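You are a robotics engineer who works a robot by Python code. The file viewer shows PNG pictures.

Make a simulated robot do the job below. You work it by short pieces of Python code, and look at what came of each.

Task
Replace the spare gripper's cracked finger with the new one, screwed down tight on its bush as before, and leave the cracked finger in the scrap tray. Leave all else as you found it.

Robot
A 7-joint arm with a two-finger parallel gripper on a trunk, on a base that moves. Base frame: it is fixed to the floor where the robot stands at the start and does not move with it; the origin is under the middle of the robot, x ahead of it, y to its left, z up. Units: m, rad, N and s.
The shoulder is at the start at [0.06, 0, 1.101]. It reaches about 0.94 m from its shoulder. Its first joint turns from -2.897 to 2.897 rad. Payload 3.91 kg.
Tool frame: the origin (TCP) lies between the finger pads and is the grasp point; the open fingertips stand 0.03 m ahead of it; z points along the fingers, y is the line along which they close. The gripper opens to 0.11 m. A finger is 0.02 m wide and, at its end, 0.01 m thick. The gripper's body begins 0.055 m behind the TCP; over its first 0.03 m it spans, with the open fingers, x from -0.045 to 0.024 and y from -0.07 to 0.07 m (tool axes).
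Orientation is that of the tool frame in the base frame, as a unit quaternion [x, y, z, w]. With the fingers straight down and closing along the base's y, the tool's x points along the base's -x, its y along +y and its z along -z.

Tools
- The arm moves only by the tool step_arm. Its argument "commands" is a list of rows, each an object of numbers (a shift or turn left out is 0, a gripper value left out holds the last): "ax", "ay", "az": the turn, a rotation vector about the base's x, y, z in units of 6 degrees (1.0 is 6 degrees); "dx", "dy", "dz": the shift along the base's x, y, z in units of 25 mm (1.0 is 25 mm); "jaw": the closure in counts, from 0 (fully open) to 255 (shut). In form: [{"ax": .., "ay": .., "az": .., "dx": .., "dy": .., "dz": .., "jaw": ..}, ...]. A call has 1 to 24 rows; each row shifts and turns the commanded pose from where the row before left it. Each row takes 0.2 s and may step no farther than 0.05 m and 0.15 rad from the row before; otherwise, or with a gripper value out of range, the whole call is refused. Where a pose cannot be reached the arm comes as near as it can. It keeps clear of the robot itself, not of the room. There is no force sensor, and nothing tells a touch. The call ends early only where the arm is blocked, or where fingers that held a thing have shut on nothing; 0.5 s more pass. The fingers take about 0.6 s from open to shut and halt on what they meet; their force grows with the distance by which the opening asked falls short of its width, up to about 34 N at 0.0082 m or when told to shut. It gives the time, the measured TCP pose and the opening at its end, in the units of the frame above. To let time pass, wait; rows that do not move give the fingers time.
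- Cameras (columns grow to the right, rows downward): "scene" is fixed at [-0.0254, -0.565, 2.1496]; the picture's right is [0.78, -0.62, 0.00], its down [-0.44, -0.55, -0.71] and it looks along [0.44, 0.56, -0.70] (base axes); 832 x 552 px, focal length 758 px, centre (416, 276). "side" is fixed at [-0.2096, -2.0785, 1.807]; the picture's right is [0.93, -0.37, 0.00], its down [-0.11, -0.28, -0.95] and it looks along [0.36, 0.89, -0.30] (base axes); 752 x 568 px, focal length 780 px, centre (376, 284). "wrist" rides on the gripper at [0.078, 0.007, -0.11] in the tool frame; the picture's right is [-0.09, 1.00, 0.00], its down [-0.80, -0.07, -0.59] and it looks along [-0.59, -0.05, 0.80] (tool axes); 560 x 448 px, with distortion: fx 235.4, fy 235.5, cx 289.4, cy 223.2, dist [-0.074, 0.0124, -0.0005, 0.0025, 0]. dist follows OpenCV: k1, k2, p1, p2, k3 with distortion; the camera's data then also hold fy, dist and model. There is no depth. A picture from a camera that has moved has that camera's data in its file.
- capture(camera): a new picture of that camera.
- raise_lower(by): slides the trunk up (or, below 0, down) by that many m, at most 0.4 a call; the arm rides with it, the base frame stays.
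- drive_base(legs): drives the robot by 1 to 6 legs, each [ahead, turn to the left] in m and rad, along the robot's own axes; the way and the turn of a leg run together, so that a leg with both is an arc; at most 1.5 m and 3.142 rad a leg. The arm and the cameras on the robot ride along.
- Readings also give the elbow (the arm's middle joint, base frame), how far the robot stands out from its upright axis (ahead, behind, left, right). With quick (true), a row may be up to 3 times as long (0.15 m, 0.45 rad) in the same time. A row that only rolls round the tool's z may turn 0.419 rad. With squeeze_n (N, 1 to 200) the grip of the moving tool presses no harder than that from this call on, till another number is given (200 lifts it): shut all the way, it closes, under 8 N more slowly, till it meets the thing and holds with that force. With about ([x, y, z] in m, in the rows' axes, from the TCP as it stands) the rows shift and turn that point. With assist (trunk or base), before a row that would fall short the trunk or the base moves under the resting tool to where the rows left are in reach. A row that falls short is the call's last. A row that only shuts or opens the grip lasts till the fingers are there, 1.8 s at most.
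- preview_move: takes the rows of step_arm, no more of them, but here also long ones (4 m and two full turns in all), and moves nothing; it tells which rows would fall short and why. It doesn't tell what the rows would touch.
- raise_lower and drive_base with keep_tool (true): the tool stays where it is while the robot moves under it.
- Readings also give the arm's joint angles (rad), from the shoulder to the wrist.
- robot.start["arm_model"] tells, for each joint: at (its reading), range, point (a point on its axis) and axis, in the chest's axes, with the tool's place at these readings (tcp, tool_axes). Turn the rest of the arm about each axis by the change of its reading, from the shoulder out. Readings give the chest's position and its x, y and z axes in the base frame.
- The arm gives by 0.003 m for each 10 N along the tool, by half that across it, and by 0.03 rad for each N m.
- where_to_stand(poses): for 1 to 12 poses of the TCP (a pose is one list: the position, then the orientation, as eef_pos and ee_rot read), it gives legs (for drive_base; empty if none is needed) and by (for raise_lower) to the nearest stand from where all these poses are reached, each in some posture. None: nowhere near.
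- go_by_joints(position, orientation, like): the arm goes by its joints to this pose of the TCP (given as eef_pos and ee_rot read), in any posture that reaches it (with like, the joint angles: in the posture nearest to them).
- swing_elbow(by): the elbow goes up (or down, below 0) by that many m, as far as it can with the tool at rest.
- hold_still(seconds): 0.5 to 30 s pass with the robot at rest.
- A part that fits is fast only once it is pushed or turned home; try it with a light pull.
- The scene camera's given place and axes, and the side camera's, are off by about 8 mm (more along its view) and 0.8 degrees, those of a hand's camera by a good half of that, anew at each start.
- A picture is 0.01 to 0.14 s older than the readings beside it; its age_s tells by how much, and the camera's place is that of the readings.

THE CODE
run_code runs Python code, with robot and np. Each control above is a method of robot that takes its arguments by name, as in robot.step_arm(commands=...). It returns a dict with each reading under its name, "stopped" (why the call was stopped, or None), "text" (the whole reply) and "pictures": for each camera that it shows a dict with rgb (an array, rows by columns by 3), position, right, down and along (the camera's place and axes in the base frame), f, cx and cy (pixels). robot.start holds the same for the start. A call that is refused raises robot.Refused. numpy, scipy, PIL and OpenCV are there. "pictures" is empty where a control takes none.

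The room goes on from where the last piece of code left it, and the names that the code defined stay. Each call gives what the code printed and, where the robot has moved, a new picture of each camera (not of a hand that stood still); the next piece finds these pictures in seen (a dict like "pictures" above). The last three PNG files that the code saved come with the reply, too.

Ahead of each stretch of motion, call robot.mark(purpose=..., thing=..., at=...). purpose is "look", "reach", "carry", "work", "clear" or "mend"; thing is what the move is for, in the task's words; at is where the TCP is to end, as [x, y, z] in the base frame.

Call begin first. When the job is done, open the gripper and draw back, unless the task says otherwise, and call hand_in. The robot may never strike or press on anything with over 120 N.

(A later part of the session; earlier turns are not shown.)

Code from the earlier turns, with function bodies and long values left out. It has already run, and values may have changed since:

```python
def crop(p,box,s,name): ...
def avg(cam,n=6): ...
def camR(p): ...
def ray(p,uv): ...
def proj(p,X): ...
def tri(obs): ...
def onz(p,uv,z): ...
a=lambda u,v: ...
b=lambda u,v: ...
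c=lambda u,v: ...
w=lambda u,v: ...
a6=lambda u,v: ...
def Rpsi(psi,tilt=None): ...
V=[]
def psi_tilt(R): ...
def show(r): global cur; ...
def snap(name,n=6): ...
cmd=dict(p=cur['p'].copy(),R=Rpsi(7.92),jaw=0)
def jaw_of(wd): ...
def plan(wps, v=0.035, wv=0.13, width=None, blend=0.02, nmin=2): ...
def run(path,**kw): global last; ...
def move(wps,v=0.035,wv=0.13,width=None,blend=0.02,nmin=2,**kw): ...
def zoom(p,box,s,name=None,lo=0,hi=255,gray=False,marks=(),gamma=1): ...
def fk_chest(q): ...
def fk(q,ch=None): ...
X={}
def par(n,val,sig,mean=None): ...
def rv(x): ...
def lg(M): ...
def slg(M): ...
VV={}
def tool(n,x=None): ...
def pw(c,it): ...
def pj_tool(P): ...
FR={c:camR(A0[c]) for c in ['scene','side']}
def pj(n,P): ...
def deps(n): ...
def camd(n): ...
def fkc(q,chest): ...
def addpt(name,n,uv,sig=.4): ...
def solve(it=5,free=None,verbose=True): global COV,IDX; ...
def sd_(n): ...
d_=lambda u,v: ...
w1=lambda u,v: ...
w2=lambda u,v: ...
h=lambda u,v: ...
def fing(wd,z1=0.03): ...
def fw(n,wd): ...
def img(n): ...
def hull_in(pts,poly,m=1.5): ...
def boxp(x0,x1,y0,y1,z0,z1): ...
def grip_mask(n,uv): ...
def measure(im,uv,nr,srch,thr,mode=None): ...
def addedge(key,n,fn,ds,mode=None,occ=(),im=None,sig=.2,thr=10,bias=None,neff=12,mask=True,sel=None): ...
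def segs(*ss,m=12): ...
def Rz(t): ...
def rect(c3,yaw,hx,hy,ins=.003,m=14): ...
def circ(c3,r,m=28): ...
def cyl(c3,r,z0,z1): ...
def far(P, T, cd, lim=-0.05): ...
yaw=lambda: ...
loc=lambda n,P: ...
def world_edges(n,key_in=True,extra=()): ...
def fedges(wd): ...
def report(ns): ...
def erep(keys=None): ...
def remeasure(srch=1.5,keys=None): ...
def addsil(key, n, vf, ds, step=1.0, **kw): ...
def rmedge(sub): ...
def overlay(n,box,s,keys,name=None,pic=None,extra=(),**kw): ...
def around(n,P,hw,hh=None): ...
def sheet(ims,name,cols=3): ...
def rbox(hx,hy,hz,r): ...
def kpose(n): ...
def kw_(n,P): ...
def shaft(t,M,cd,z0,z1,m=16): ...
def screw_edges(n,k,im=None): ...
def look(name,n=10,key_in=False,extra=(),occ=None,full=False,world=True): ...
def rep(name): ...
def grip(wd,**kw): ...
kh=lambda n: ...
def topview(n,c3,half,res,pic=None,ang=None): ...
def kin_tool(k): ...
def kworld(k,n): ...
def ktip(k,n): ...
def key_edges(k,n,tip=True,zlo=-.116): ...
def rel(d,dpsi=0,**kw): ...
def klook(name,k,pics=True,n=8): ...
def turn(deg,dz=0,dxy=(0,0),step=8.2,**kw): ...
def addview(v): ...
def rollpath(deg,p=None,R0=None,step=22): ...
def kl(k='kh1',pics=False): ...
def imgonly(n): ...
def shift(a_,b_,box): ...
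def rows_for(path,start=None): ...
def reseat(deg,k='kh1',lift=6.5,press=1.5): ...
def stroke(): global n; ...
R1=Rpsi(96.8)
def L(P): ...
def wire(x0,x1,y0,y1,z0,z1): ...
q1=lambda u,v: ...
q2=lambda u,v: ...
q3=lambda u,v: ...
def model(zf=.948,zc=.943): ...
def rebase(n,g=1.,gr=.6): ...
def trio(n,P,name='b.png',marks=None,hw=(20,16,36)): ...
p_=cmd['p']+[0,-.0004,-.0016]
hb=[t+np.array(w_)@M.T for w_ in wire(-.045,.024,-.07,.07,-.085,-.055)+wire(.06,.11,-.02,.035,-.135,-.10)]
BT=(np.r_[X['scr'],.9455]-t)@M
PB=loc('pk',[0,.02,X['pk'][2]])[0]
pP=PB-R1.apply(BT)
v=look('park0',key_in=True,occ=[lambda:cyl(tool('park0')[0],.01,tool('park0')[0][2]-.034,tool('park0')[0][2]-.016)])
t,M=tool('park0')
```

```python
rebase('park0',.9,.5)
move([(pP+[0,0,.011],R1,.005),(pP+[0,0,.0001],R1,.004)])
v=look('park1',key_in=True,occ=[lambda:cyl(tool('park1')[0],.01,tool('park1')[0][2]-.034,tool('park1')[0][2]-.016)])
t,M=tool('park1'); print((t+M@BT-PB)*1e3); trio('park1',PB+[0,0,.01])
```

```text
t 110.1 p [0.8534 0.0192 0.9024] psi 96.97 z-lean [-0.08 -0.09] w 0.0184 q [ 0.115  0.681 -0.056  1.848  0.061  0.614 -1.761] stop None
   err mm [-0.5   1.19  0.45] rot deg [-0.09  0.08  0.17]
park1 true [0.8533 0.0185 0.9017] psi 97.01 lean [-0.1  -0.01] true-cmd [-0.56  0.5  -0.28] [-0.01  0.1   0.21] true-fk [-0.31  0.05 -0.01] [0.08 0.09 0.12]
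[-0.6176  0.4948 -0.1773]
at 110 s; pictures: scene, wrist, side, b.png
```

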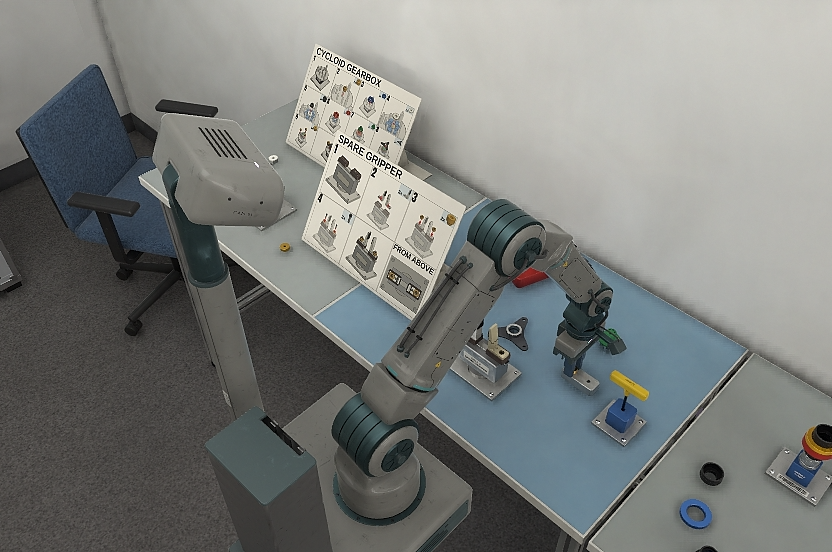

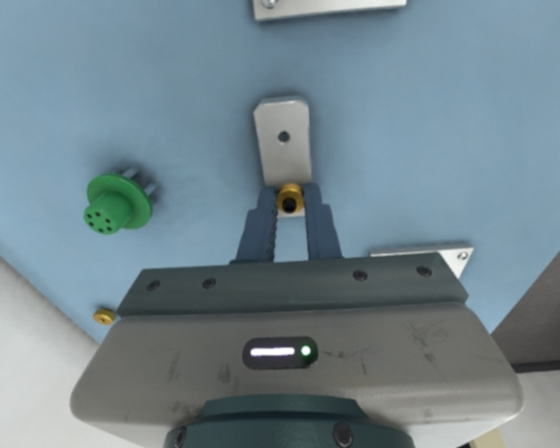

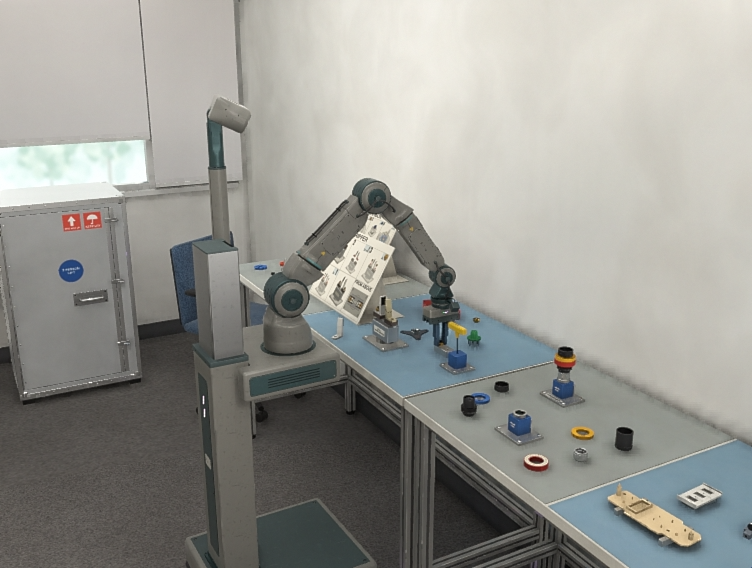

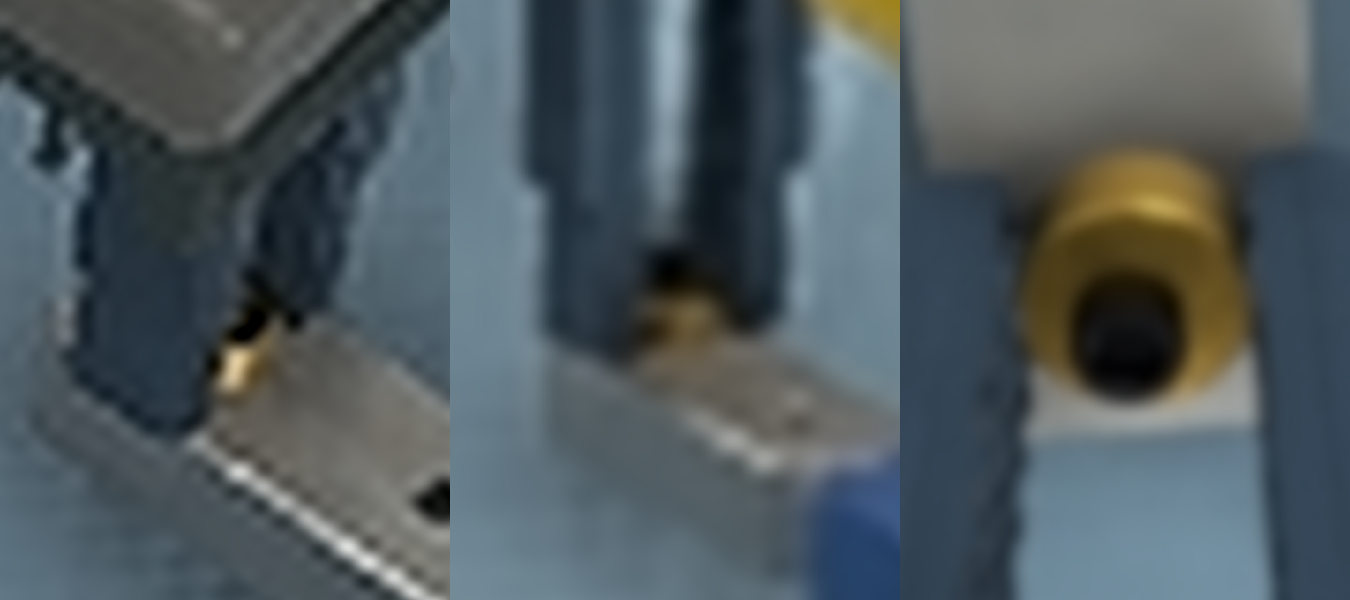

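```python
robot.mark(purpose='clear',thing='bush with its screw',at=[0.854,0.018,0.94])
rebase('park1',.5,.3)
grip(.034)
pF=loc('gp',[0,-.0205,.99])[0]
robot.mark(purpose='reach',thing='cracked finger',at=[float(x) for x in pF])
move([(pP+[0,0,.04],R1,.02),(loc('gp',[0.04,-.095,1.005])[0],R1),(loc('gp',[0,-.07,1.005])[0],R1),(loc('gp',[0,-.045,1.0])[0],R1,.02),(pF,R1,.012)])
bushpark=lambda:cyl(PB,.011,.868,.887)
v=look('cf0',key_in=True,occ=[bushpark],n=16); print(L(tool('cf0')[0])); trio('cf0',loc('gp',[0,-.035,.96])[0],hw=(24,20,50))
```

```text
t 110.8 p [0.8535 0.0193 0.9022] psi 96.97 z-lean [-0.08 -0.09] w 0.0346 q [ 0.115  0.682 -0.056  1.848  0.061  0.614 -1.761] stop None
   err mm [-0.12  1.04  0.39] rot deg [-0.08  0.05  0.11]
t 113.7 p [0.72   0.1336 0.9903] psi 96.97 z-lean [-0.16 -0.01] w 0.0346 q [-0.164  0.286 -0.028  2.222  0.014  0.635 -1.426] stop None
   err mm [0.64 1.66 0.3 ] rot deg [-0.01  0.16  0.17]
cf0 true [0.7191 0.1325 0.9901] psi 96.95 lean [-0.16 -0.08] true-cmd [-0.25  0.53  0.08] [-0.08  0.16  0.15] true-fk [-0.38  0.91 -0.01] [-0.    0.06  0.1 ]
[[-0.0002 -0.0199  0.9901]]
at 114 s; pictures: scene, wrist, side, b.png
```

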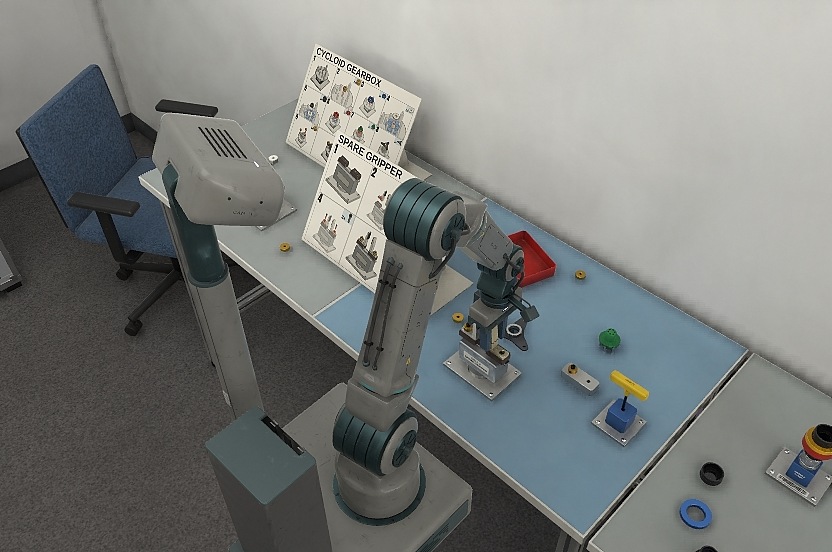

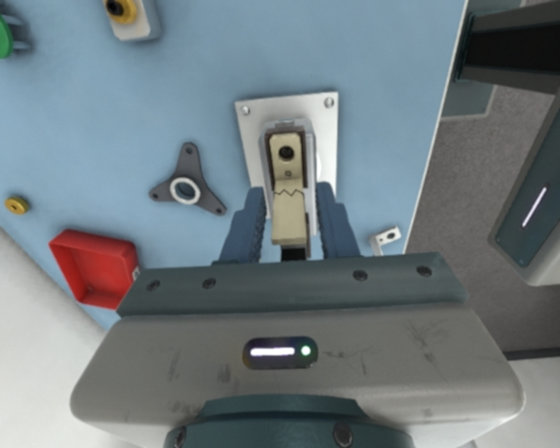

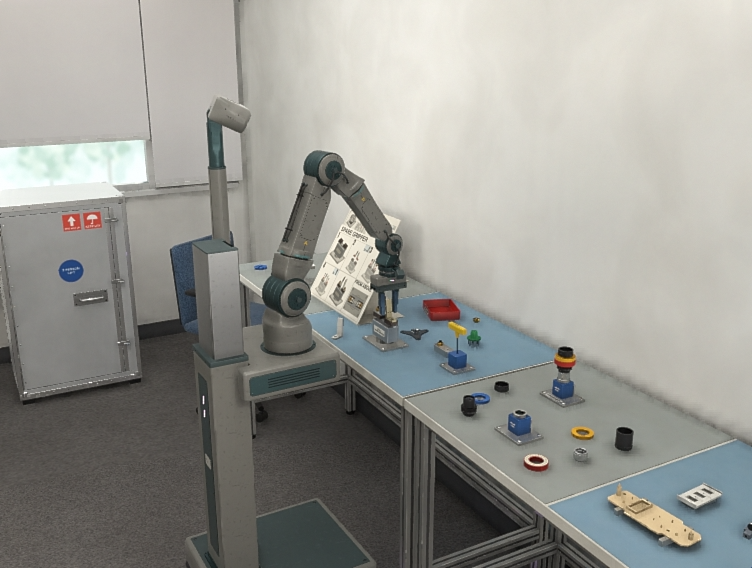

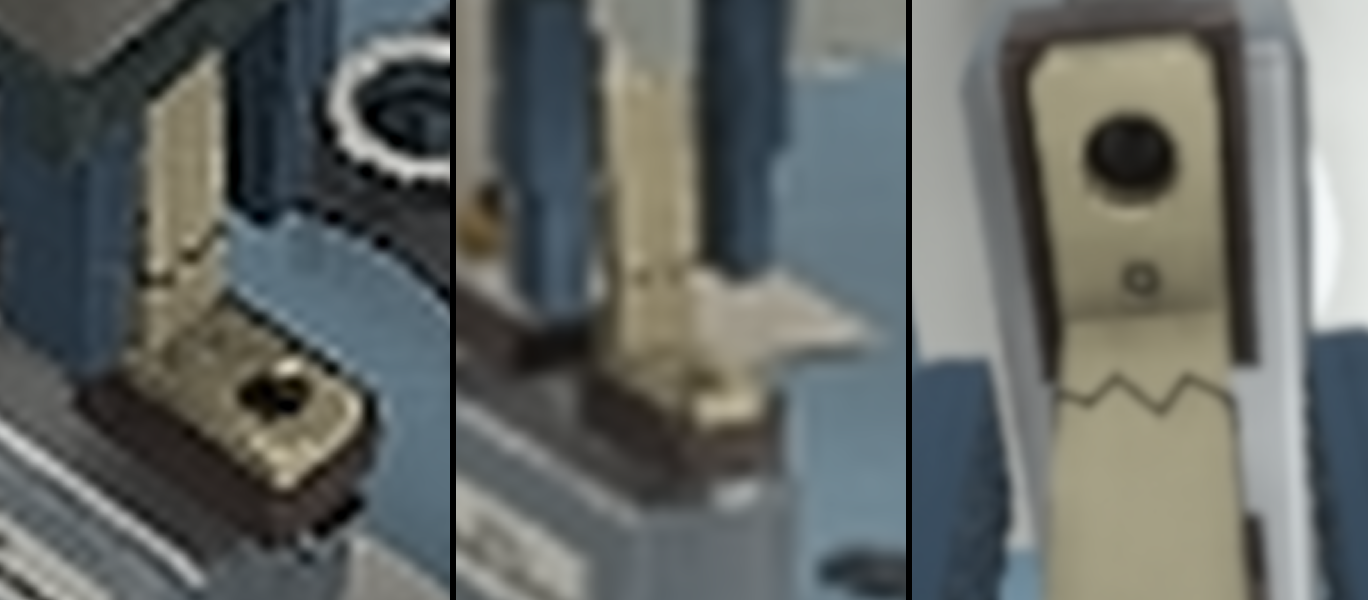

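```python
grip(0)
v=look('cf1',key_in=True,occ=[bushpark],n=16); print(L(tool('cf1')[0]))
robot.mark(purpose='carry',thing='cracked finger to the scrap tray',at=[1.005,0.335,0.905])
rel([0,0,14],v=.004)
v=look('cf2',key_in=True,occ=[bushpark],n=16); print(L(tool('cf2')[0])); trio('cf2',loc('gp',[0,-.035,.96])[0],hw=(24,20,50))
zoom(v['wrist'],(30,200,170,330),7,'a.png');
```

```text
t 114.2 p [0.72   0.1338 0.9903] psi 96.97 z-lean [-0.08 -0.09] w 0.0186 q [-0.164  0.286 -0.028  2.222  0.014  0.635 -1.426] stop None
   err mm [0.64 1.86 0.3 ] rot deg [-0.09  0.08  0.17]
cf1 true [0.7194 0.1327 0.9899] psi 96.91 lean [-0.12 -0.07] true-cmd [ 0.04  0.78 -0.06] [-0.07  0.12  0.11] true-fk [ 0.11  1.16 -0.15] [0.01 0.02 0.06]
[[ 0.0001 -0.0197  0.9899]]
t 115.6 p [0.7196 0.1324 1.0042] psi 96.97 z-lean [-0.16 -0.01] w 0.0186 q [-0.164  0.257 -0.026  2.211  0.01   0.675 -1.424] stop None
   err mm [0.24 0.46 0.2 ] rot deg [-0.01  0.16  0.17]
cf2 true [0.719  0.1324 1.0037] psi 96.97 lean [-0.16 -0.08] true-cmd [-0.39  0.44 -0.32] [-0.08  0.16  0.17] true-fk [-0.05  0.4  -0.12] [ 0.04  0.06 -0.06]
[[-0.0003 -0.02    1.0037]]
at 116 s; pictures: scene, wrist, side, b.png, a.png
```

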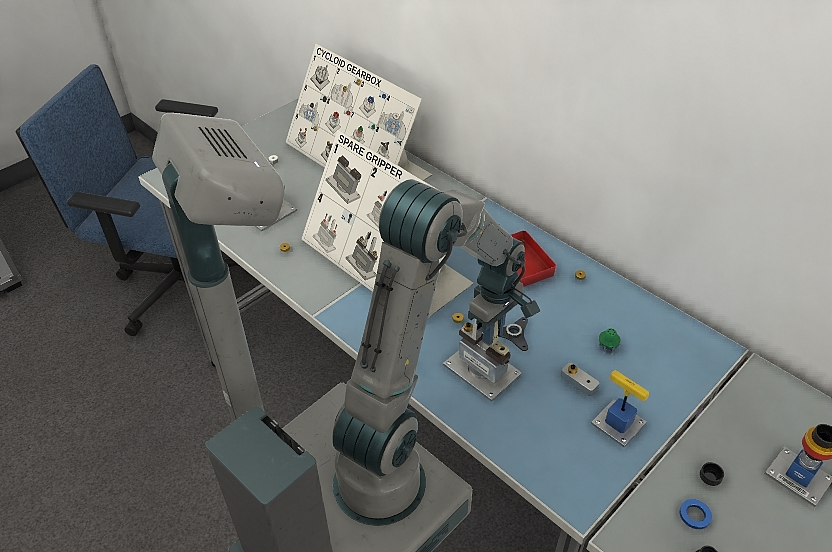

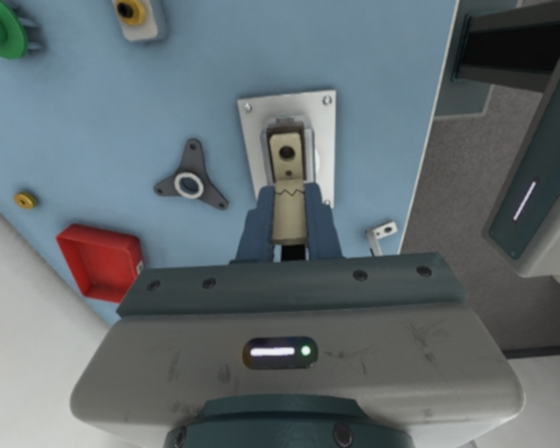

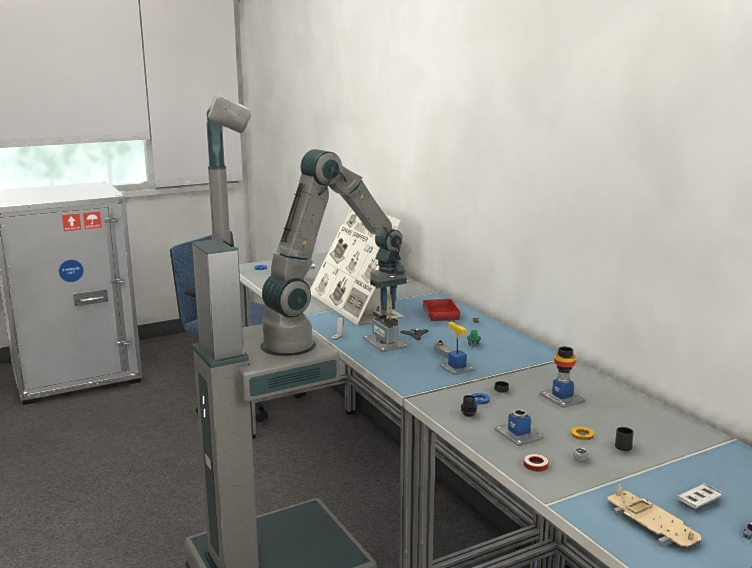

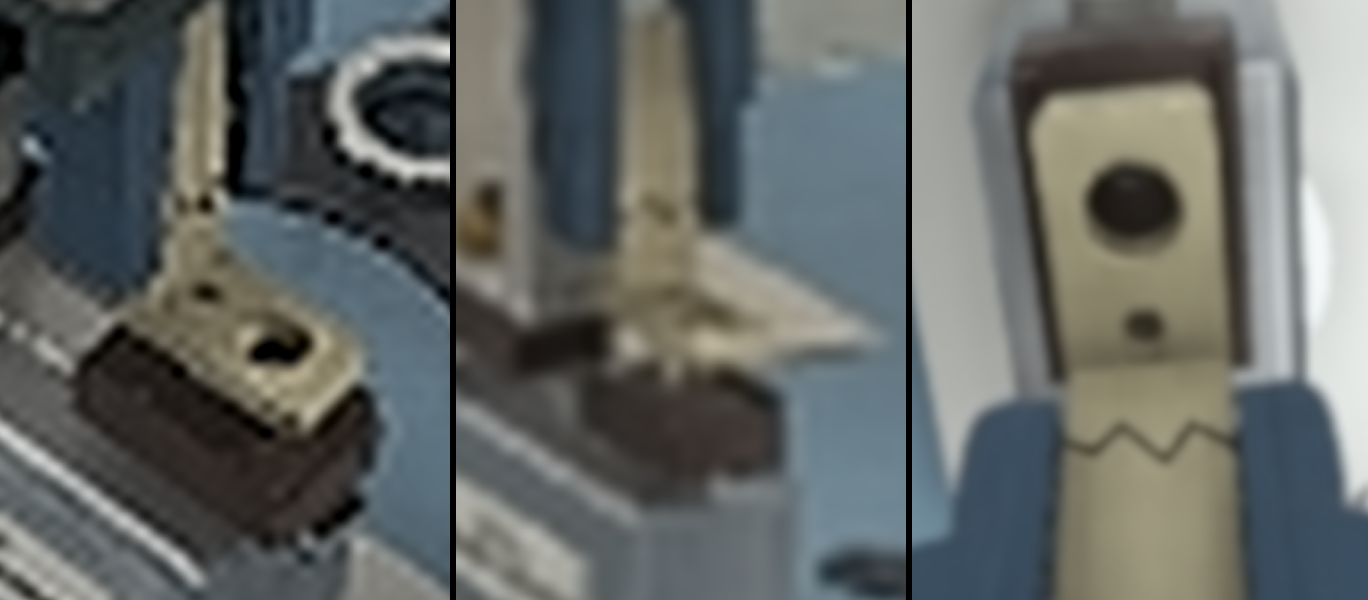

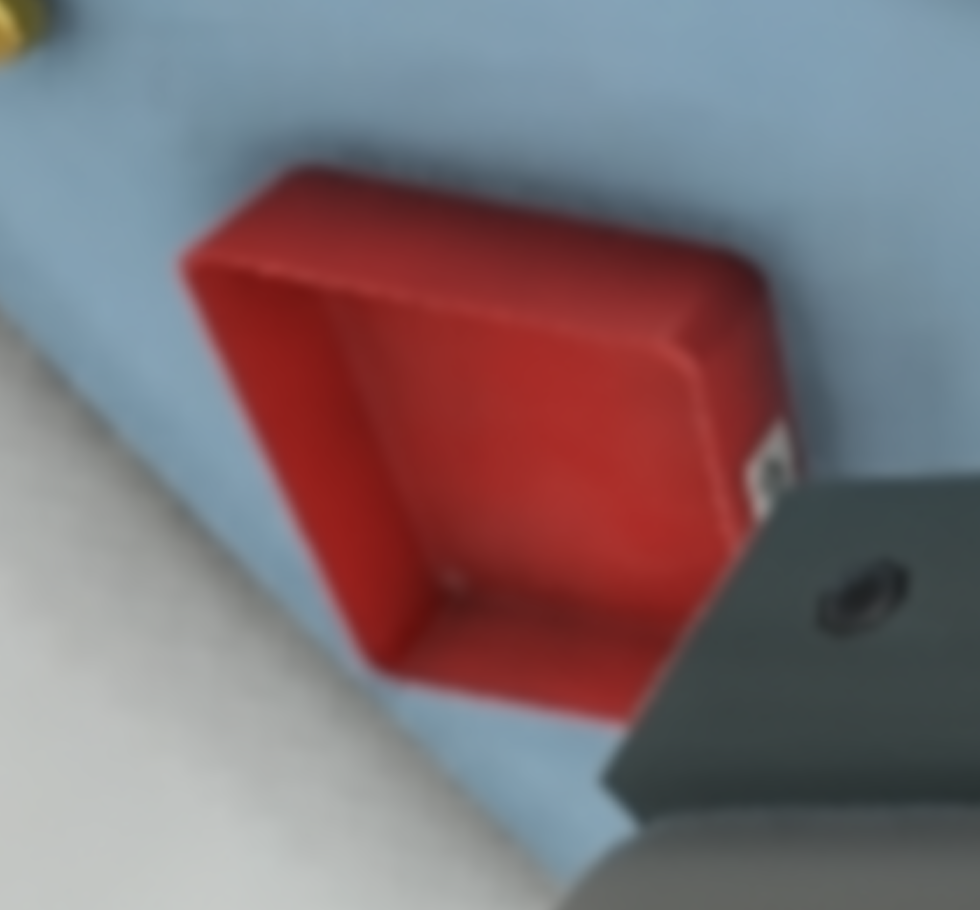

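```python
tq=lambda u,v:(30+u/7,200+v/7); ts=lambda u,v:(470+u/8,215+v/8)
TC=[tri([(camd('cf2'),tq(*a_)),(camd('scene'),ts(*b_)),(camd('side'),b(*c_))]) for a_,b_,c_ in [((186,263),(688,402),(977,212)),((687,352),(400,518),(775,226)),((380,672),(432,126),(915,135))]]
for x in TC: print(x)
pT=np.array([0.998,0.328,0.9055]); RT=Rpsi(88)
wp=[(loc('gp',[0.05,-.02,1.01])[0],R1,.025),([0.95,0.27,0.985],RT),(pT+[0,0,.055],RT,.025),(pT+[0,0,.008],RT,.015)]
pth=plan(wp); print(len(pth)); print(robot.preview_move(commands=rows_for(pth+[(pT,RT,None)]))['text'])
```

```text
(array([1.0454, 0.2566, 0.8868]), [array([-1.7,  0.5]), array([-0.2,  0. ]), array([-0.2,  0.4])])
(array([0.9411, 0.2732, 0.8887]), [array([-0.6,  0.3]), array([-0.4,  0.4]), array([ 0.2, -0. ])])
(array([1.0822, 0.4003, 0.8798]), [array([-0.3,  0.2]), array([ 0.6, -0.5]), array([-0.5,  0.4])])
16
every row is in reach
at 116 s; pictures: scene, wrist, side
```

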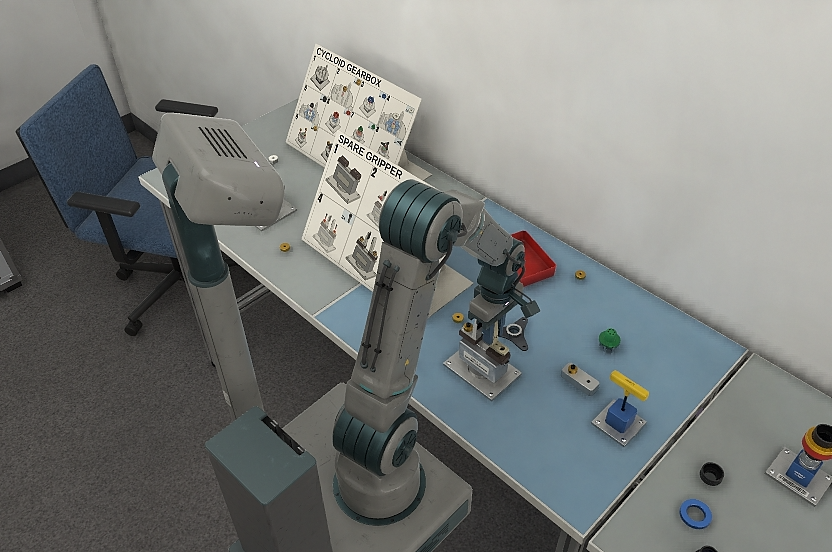

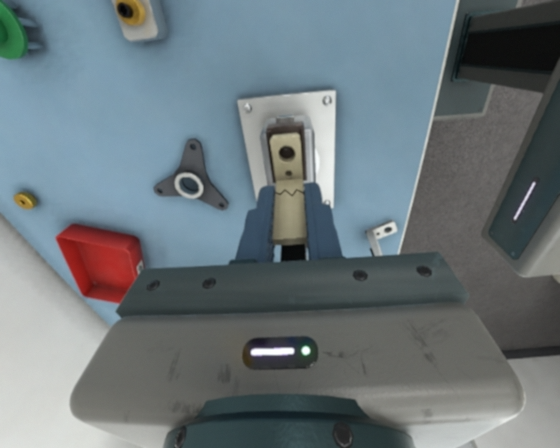

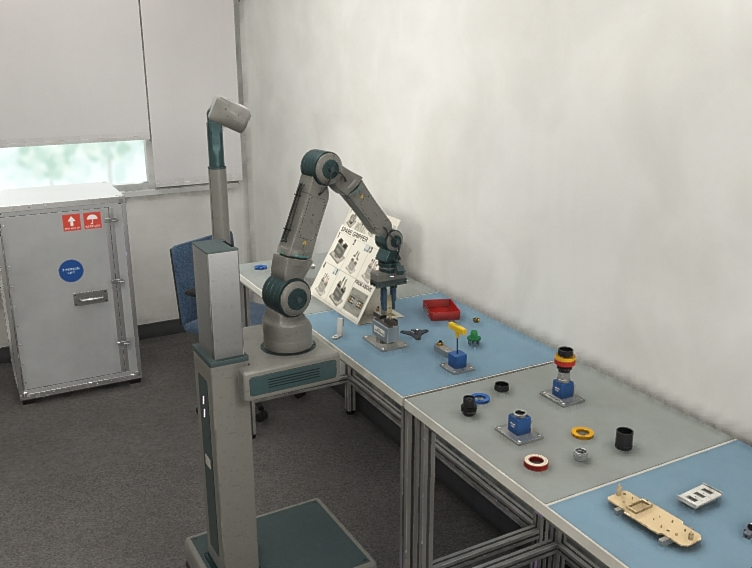

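```python
run(pth); print(last['text'])
v=look('tray0',world=False); trio('tray0',pT+[0,0,-.03],hw=(50,30,110))
```

```text
t 119.2 p [0.997  0.3297 0.9143] psi 88.38 z-lean [ 0.32 -0.  ] w 0.0186 q [-0.311  1.206 -0.037  0.709  0.035  1.225 -1.117] stop None
   err mm [-1.   1.7  0.8] rot deg [-0.01 -0.32  0.38]
time: 119.2
eef_pos: [0.997, 0.3297, 0.9143]
ee_rot: [-0.697, 0.717, -0.002, 0.002]
width: 0.0186
joint angles: [-0.311, 1.206, -0.037, 0.709, 0.035, 1.225, -1.117]
elbow: [0.6835, 0.1898, 1.2012]
joints allow a turn about the tool's z of: [4.363, -2.094]
trunk travel left (down, up): [-0.546, 0.064]
robot x, y, heading: [0.2946, 0.0189, 0.136]
stands out: [0.799, 0.25, 0.258, 0.258]
chest position: [0.2929, 0.0201, 1.1008]
chest axes: [[0.9904, 0.1381, -0.0001], [-0.1381, 0.9904, -0.0001], [0.0001, 0.0002, 1.0]]
tray0 true [0.9971 0.329  0.9137] psi 88.34 lean [ 0.19 -0.08] true-cmd [-0.86  1.    0.25] [-0.08 -0.19  0.34] true-fk [-0.1   0.52  0.22] [ 0.03 -0.08 -0.  ]
at 119 s; pictures: scene, wrist, side, b.png
```

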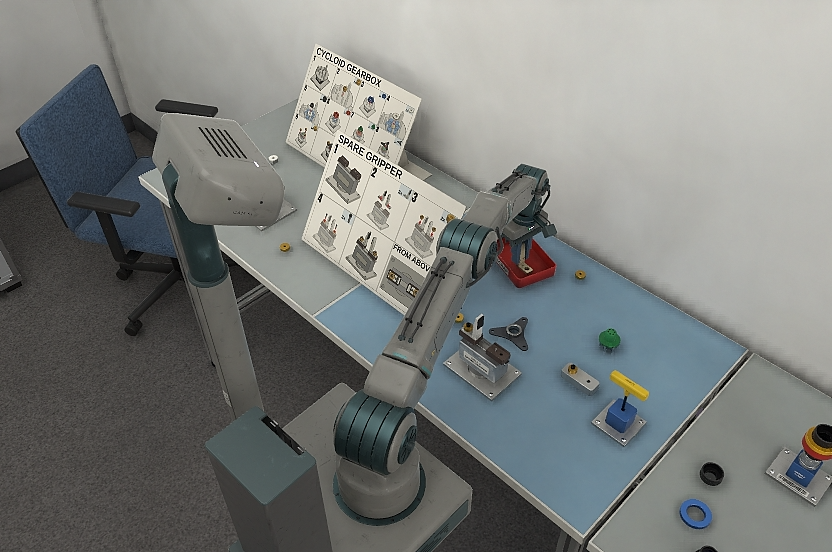

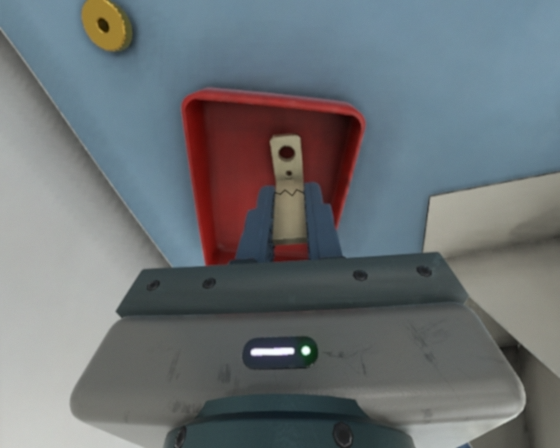

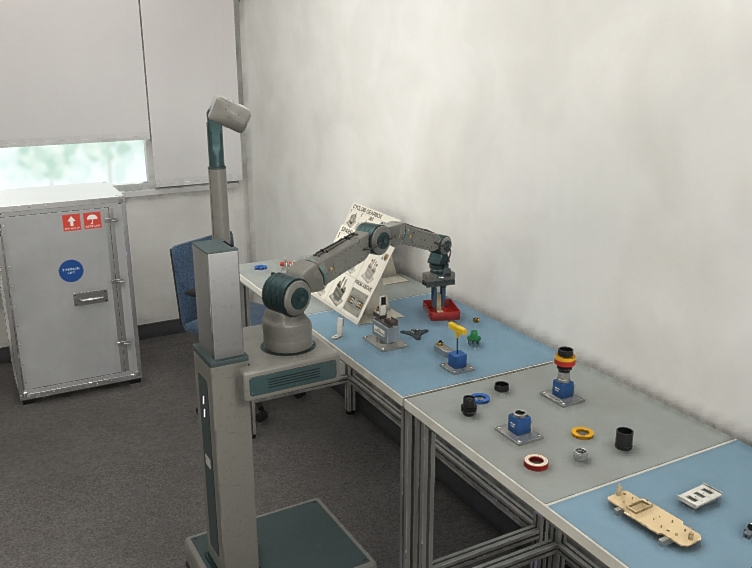

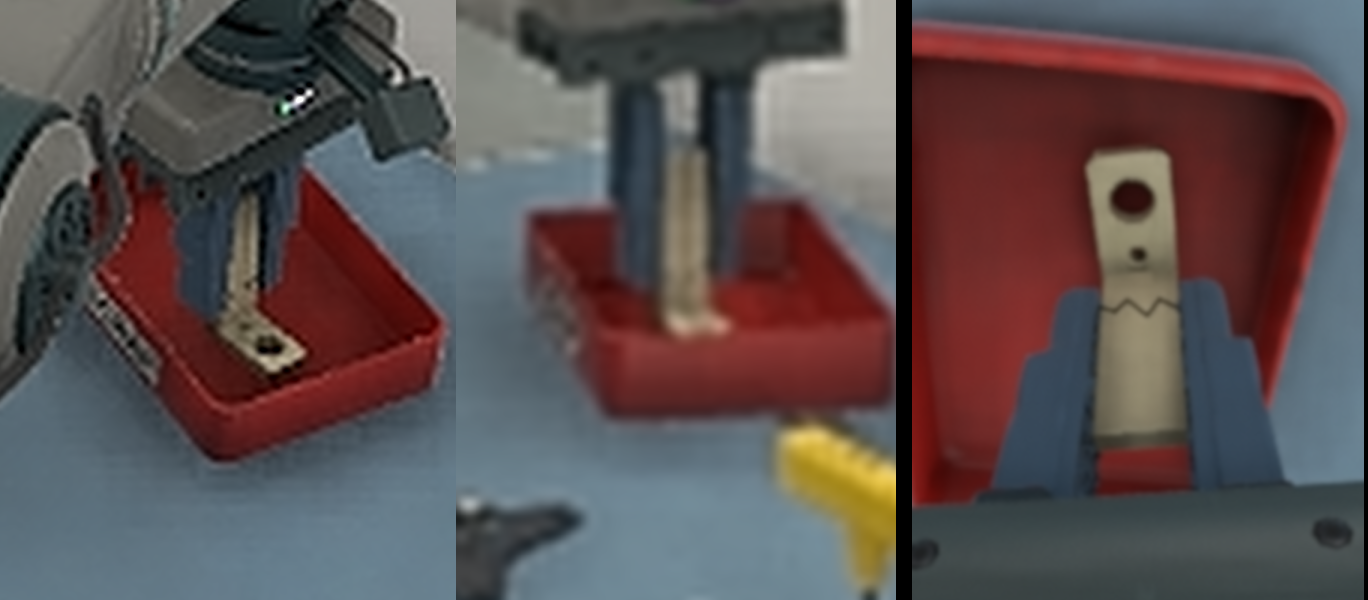

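```python
move([([*pT[:2],.9015],RT)],v=.004)
v=look('tray1',world=False); trio('tray1',pT+[0,0,-.03],hw=(40,25,70))
# measure the new finger from the pictures already taken
pN=np.array([.592,.26,.87])
ims=[zoom(VV[n]['wrist'],around(n,pN,hw),200/hw) for n,hw in [('start',25),('k_above',25),('k4',40),('k22',40),('cf2',25),('bush4',25),('k3',25)]]+[zoom(V[0][c_],around(c_,pN+[0,0,.01],20),10) for c_ in FR]
sheet(ims,'a.png')
```

```text
t 120.7 p [0.9972 0.3292 0.9015] psi 88.38 z-lean [ 0.24 -0.08] w 0.0186 q [-0.311  1.225 -0.037  0.703  0.033  1.213 -1.117] stop None
   err mm [-0.8  1.2 -0. ] rot deg [-0.09 -0.24  0.38]
tray1 true [0.9976 0.3285 0.9019] psi 88.33 lean [ 0.16 -0.16] true-cmd [-0.4   0.53  0.41] [-0.16 -0.15  0.33] true-fk [-0.29  0.19 -0.16] [ 0.1  -0.05 -0.06]
at 121 s; pictures: scene, wrist, side, b.png, a.png
```

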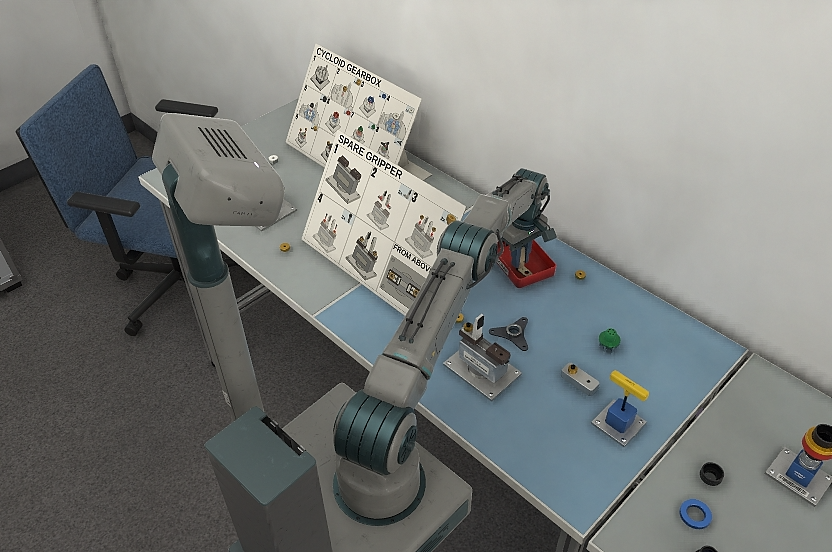

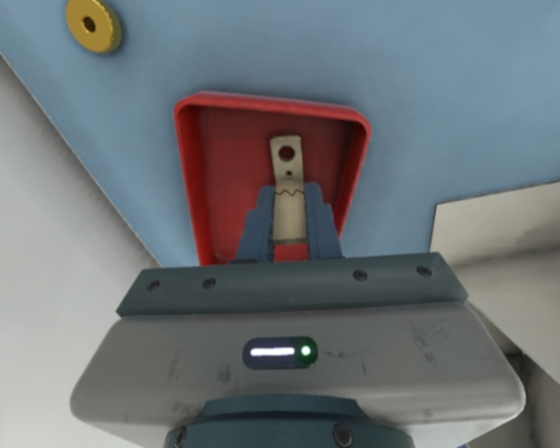

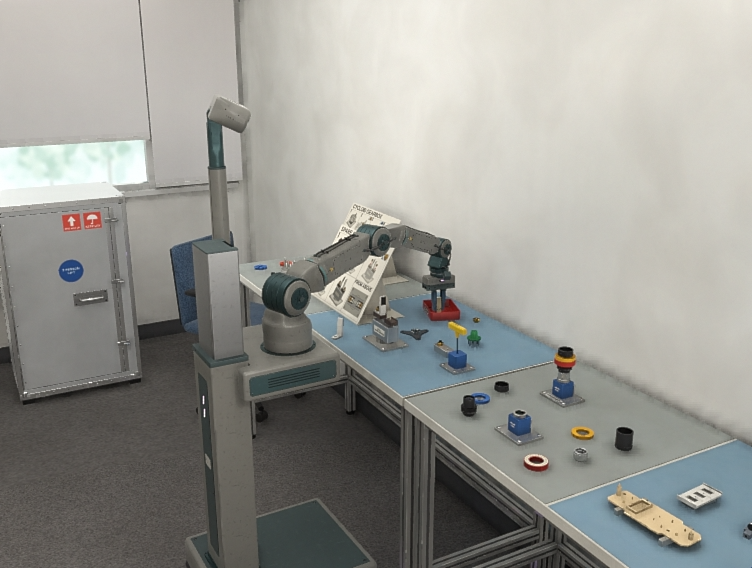

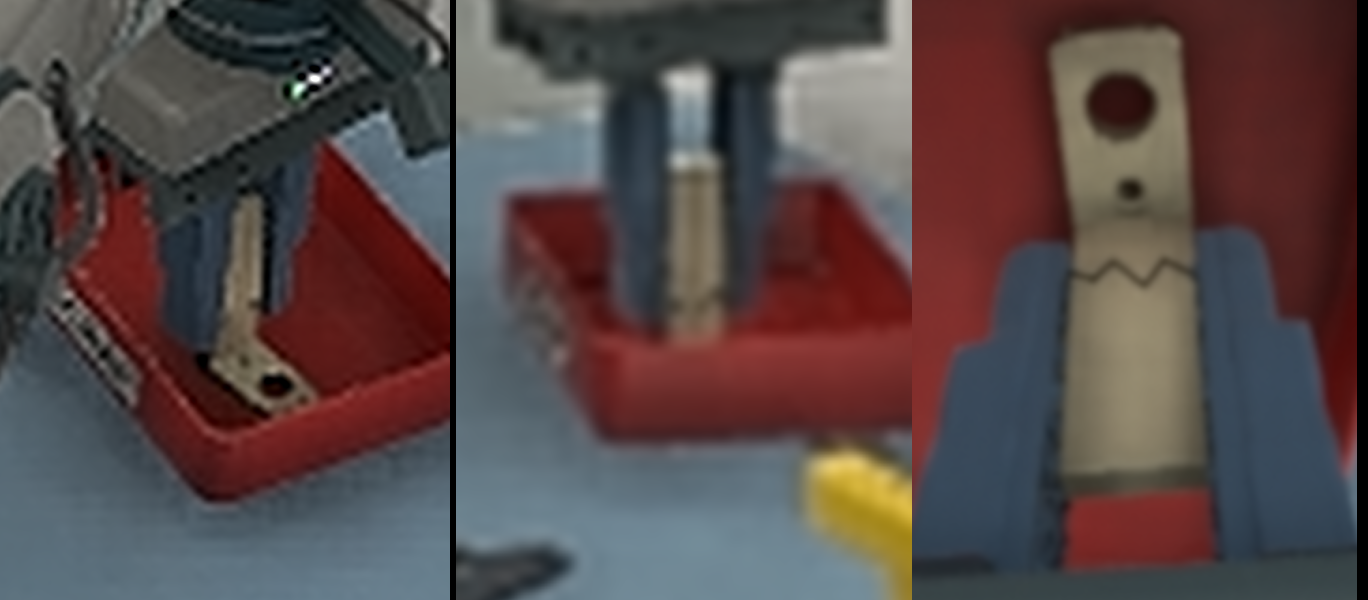

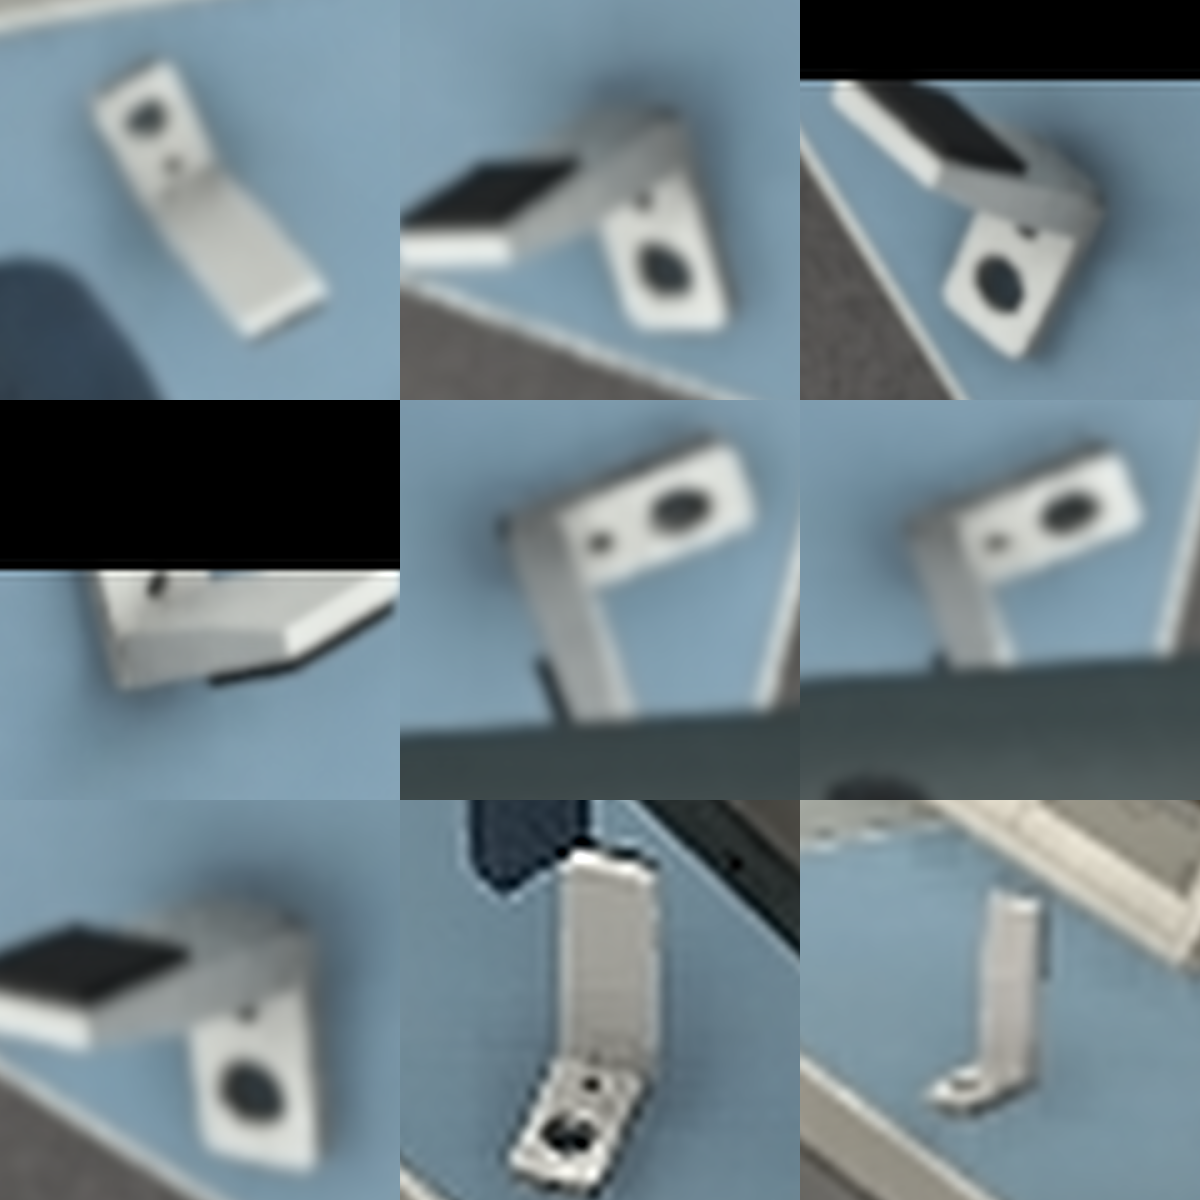

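```python
rel([0,0,-1.6])
robot.mark(purpose='clear',thing='cracked finger',at=[0.998,0.328,0.98])
grip(.036)
# finger frame: origin at the big hole on top of the foot, x towards the blade
par('fsh',[-.0125,.010,.0062,.015,.002,.021,.030,.0255,.059],[.002,.0005,.001,.001,.001,.002,.002,.002,.003])
def fin_foot():
    x0,hw,r1,xp,r2,xb=X['fsh'][:6]
    return segs(([xb-.002,hw,0],[x0+.004,hw,0]),([x0,hw-.004,0],[x0,-hw+.004,0]),([x0+.004,-hw,0],[xb-.002,-hw,0]),m=14)
def fin_top():
    hw=X['fsh'][1]; x1,x0,z=X['fsh'][6:]; return rect([(x0+x1)/2,0,z],0,(x1-x0)/2,hw,.0012,8)
def xf(PT_,pose): t,M=pose; return PT_[0]@M.T+t,PT_[1]@M.T
def fin_edges(key,n,pose,ds,im=None,top=True,mask=True,occ=(),sg=.25):
    b_='w' if n not in FR else n; bl=lambda:xf((boxp(.021,.032,-.01,.01,0,.06),np.eye(3)),pose())[0]
    addedge(key+'foot',n,lambda:xf(fin_foot(),pose()),ds+['fsh'],mode=[-1,-.7,0],occ=[bl,*occ],im=im,bias='bn'+b_,sig=sg,mask=mask,sel=lambda P,T,cd:far(P,T,cd,-.12))
    addedge(key+'hole',n,lambda:xf(circ([0,0,0],X['fsh'][2]),pose()),ds+['fsh'],mode=[1,1,1],occ=[bl,*occ],im=im,bias='bnh'+b_,sig=sg,mask=mask,neff=6,sel=lambda P,T,cd:far(P,-T,cd,-.1))
    addedge(key+'pinh',n,lambda:xf(circ([X['fsh'][3],0,0],X['fsh'][4],16),pose()),ds+['fsh'],mode=[1,1,1],occ=[bl,*occ],im=im,bias='bnp'+b_,sig=sg*1.3,mask=mask,neff=3)
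    if top: addedge(key+'top',n,lambda:xf(fin_top(),pose()),ds+['fsh'],mode=[-1,-.7,0],im=im,occ=occ,bias='bn'+b_,sig=sg,mask=mask,thr=14)
def zpt(n,hw,u,v,P=pN): bx=around(n,P,hw); s=200/hw; return (bx[0]+u/s,bx[1]+v/s)
hN=tri([(camd('k_above'),zpt('k_above',25,264,269)),(camd('k4'),zpt('k4',40,200,283)),(camd('cf2'),zpt('cf2',25,280,110)),(camd('start'),zpt('start',25,146,118))]); 
pp=tri([(camd('k_above'),zpt('k_above',25,243,200)),(camd('k4'),zpt('k4',40,228,230)),(camd('cf2'),zpt('cf2',25,200,143)),(camd('start'),zpt('start',25,173,164))]); print(hN,pp)
dd=pp[0]-hN[0]; par('nf',[*hN[0],np.arctan2(dd[1],dd[0])],[.02,.02,.02,.3]); nfpose=lambda:(X['nf'][:3],Rz(X['nf'][3]))
NV=['start','k_above','k3','k4','k22','cf2','cf0','bush4','k9']
for n in NV: fin_edges('nf',n,nfpose,['nf'])
for c_ in ['scene']: fin_edges('nf',c_,nfpose,['nf'],im=V[0][c_]['f32'],sg=.4)
fr=['nf','fsh']+[k for k in X if k.startswith('bn')]
for s_ in(2.5,1.5,1.2): remeasure(s_,['nf']); solve(2,fr)
report(fr); print(np.degrees(X['nf'][3])); erep(['nf'])
sheet([overlay(n,around(n,pN,hw),200/hw,['nf']) for n,hw in [('start',25),('k_above',30),('k4',40),('k22',40),('cf2',25),('k3',30)]],'a.png')
```

```text
t 121.2 p [0.9973 0.3292 0.9015] psi 88.38 z-lean [ 0.32 -0.  ] w 0.0186 q [-0.311  1.227 -0.035  0.7    0.033  1.213 -1.117] stop None
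   err mm [-0.7  1.2  1.6] rot deg [-0.01 -0.32  0.38]
t 121.8 p [0.9968 0.3298 0.8997] psi 88.38 z-lean [ 0.24 -0.08] w 0.0356 q [-0.311  1.229 -0.035  0.702  0.033  1.21  -1.117] stop None
   err mm [-1.2  1.8 -0.2] rot deg [-0.09 -0.24  0.38]
(array([0.5754, 0.2505, 0.8543]), [array([0. , 0.1]), array([0.1, 0.1]), array([-0.1, -0.2]), array([0.3, 0. ])]) (array([0.5879, 0.2578, 0.8554]), [array([-0.3, -0. ]), array([-0.2, -0.7]), array([ 0.3, -0.1]), array([-0.4,  0.1])])
cost 76.7 N 264
cost 64.2 N 264
cost 63.2 N 264
nf [575.82 250.29 855.57 562.19] [0.09 0.07 0.14 4.06]
fsh [-11.73   9.51   5.65  14.39   1.92  21.    29.82  24.86  58.06] [0.15 0.11 0.21 0.22 0.29 2.   0.13 0.15 0.17]
bnw [239.62] [80.96]
bnhw [-237.8] [142.26]
bnpw [114.48] [180.58]
bnscene [-59.65] [92.49]
bnhscene [105.36] [154.93]
bnpscene [33.91] [201.6]
32.21094524925289
{'nffoot@start': (24, -0.18, 0.12), 'nfhole@start': (15, 0.09, 0.25), 'nfpinh@start': (14, -0.08, 0.18), 'nftop@start': (22, 0.03, 0.09), 'nffoot@k_above': (21, 0.02, 0.09), 'nfhole@k_above': (16, -0.02, 0.08), 'nftop@k_above': (32, 0.01, 0.22), 'nffoot@k3': (21, -0.03, 0.09), 'nfhole@k3': (15, -0.03, 0.16), 'nftop@k3': (32, 0.03, 0.11), 'nffoot@k4': (21, -0.09, 0.05), 'nfhole@k4': (15, -0.03, 0.11), 'nftop@k4': (22, 0.01, 0.15), 'nfpinh@k22': (6, 0.28, 0.47), 'nftop@k22': (21, 0.04, 0.11), 'nffoot@cf2': (27, -0.05, 0.12), 'nfhole@cf2': (15, 0.18, 0.1), 'nfpinh@cf2': (16, -0.01, 0.14), 'nffoot@cf0': (27, 0.03, 0.07), 'nfhole@cf0': (15, -0.02, 0.23), 'nfpinh@cf0': (16, 0.01, 0.1), 'nffoot@bush4': (27, 0.03, 0.08), 'nfhole@bush4': (15, 0.04, 0.12), 'nfpinh@bush4': (16, -0.08, 0.17), 'nffoot@k9': (21, 0.08, 0.09), 'nfhole@k9': (16, -0.05, 0.11), 'nftop@k9': (29, 0.02, 0.16), 'nffoot@scene': (12, -0.02, 0.1), 'nfhole@scene': (16,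 -0.06, 0.15), 'nfpinh@scene': (11, -0.05, 0.2), 'nftop@scene': (32, -0.01, 0.38)}
at 122 s; pictures: scene, wrist, side, a.png
```

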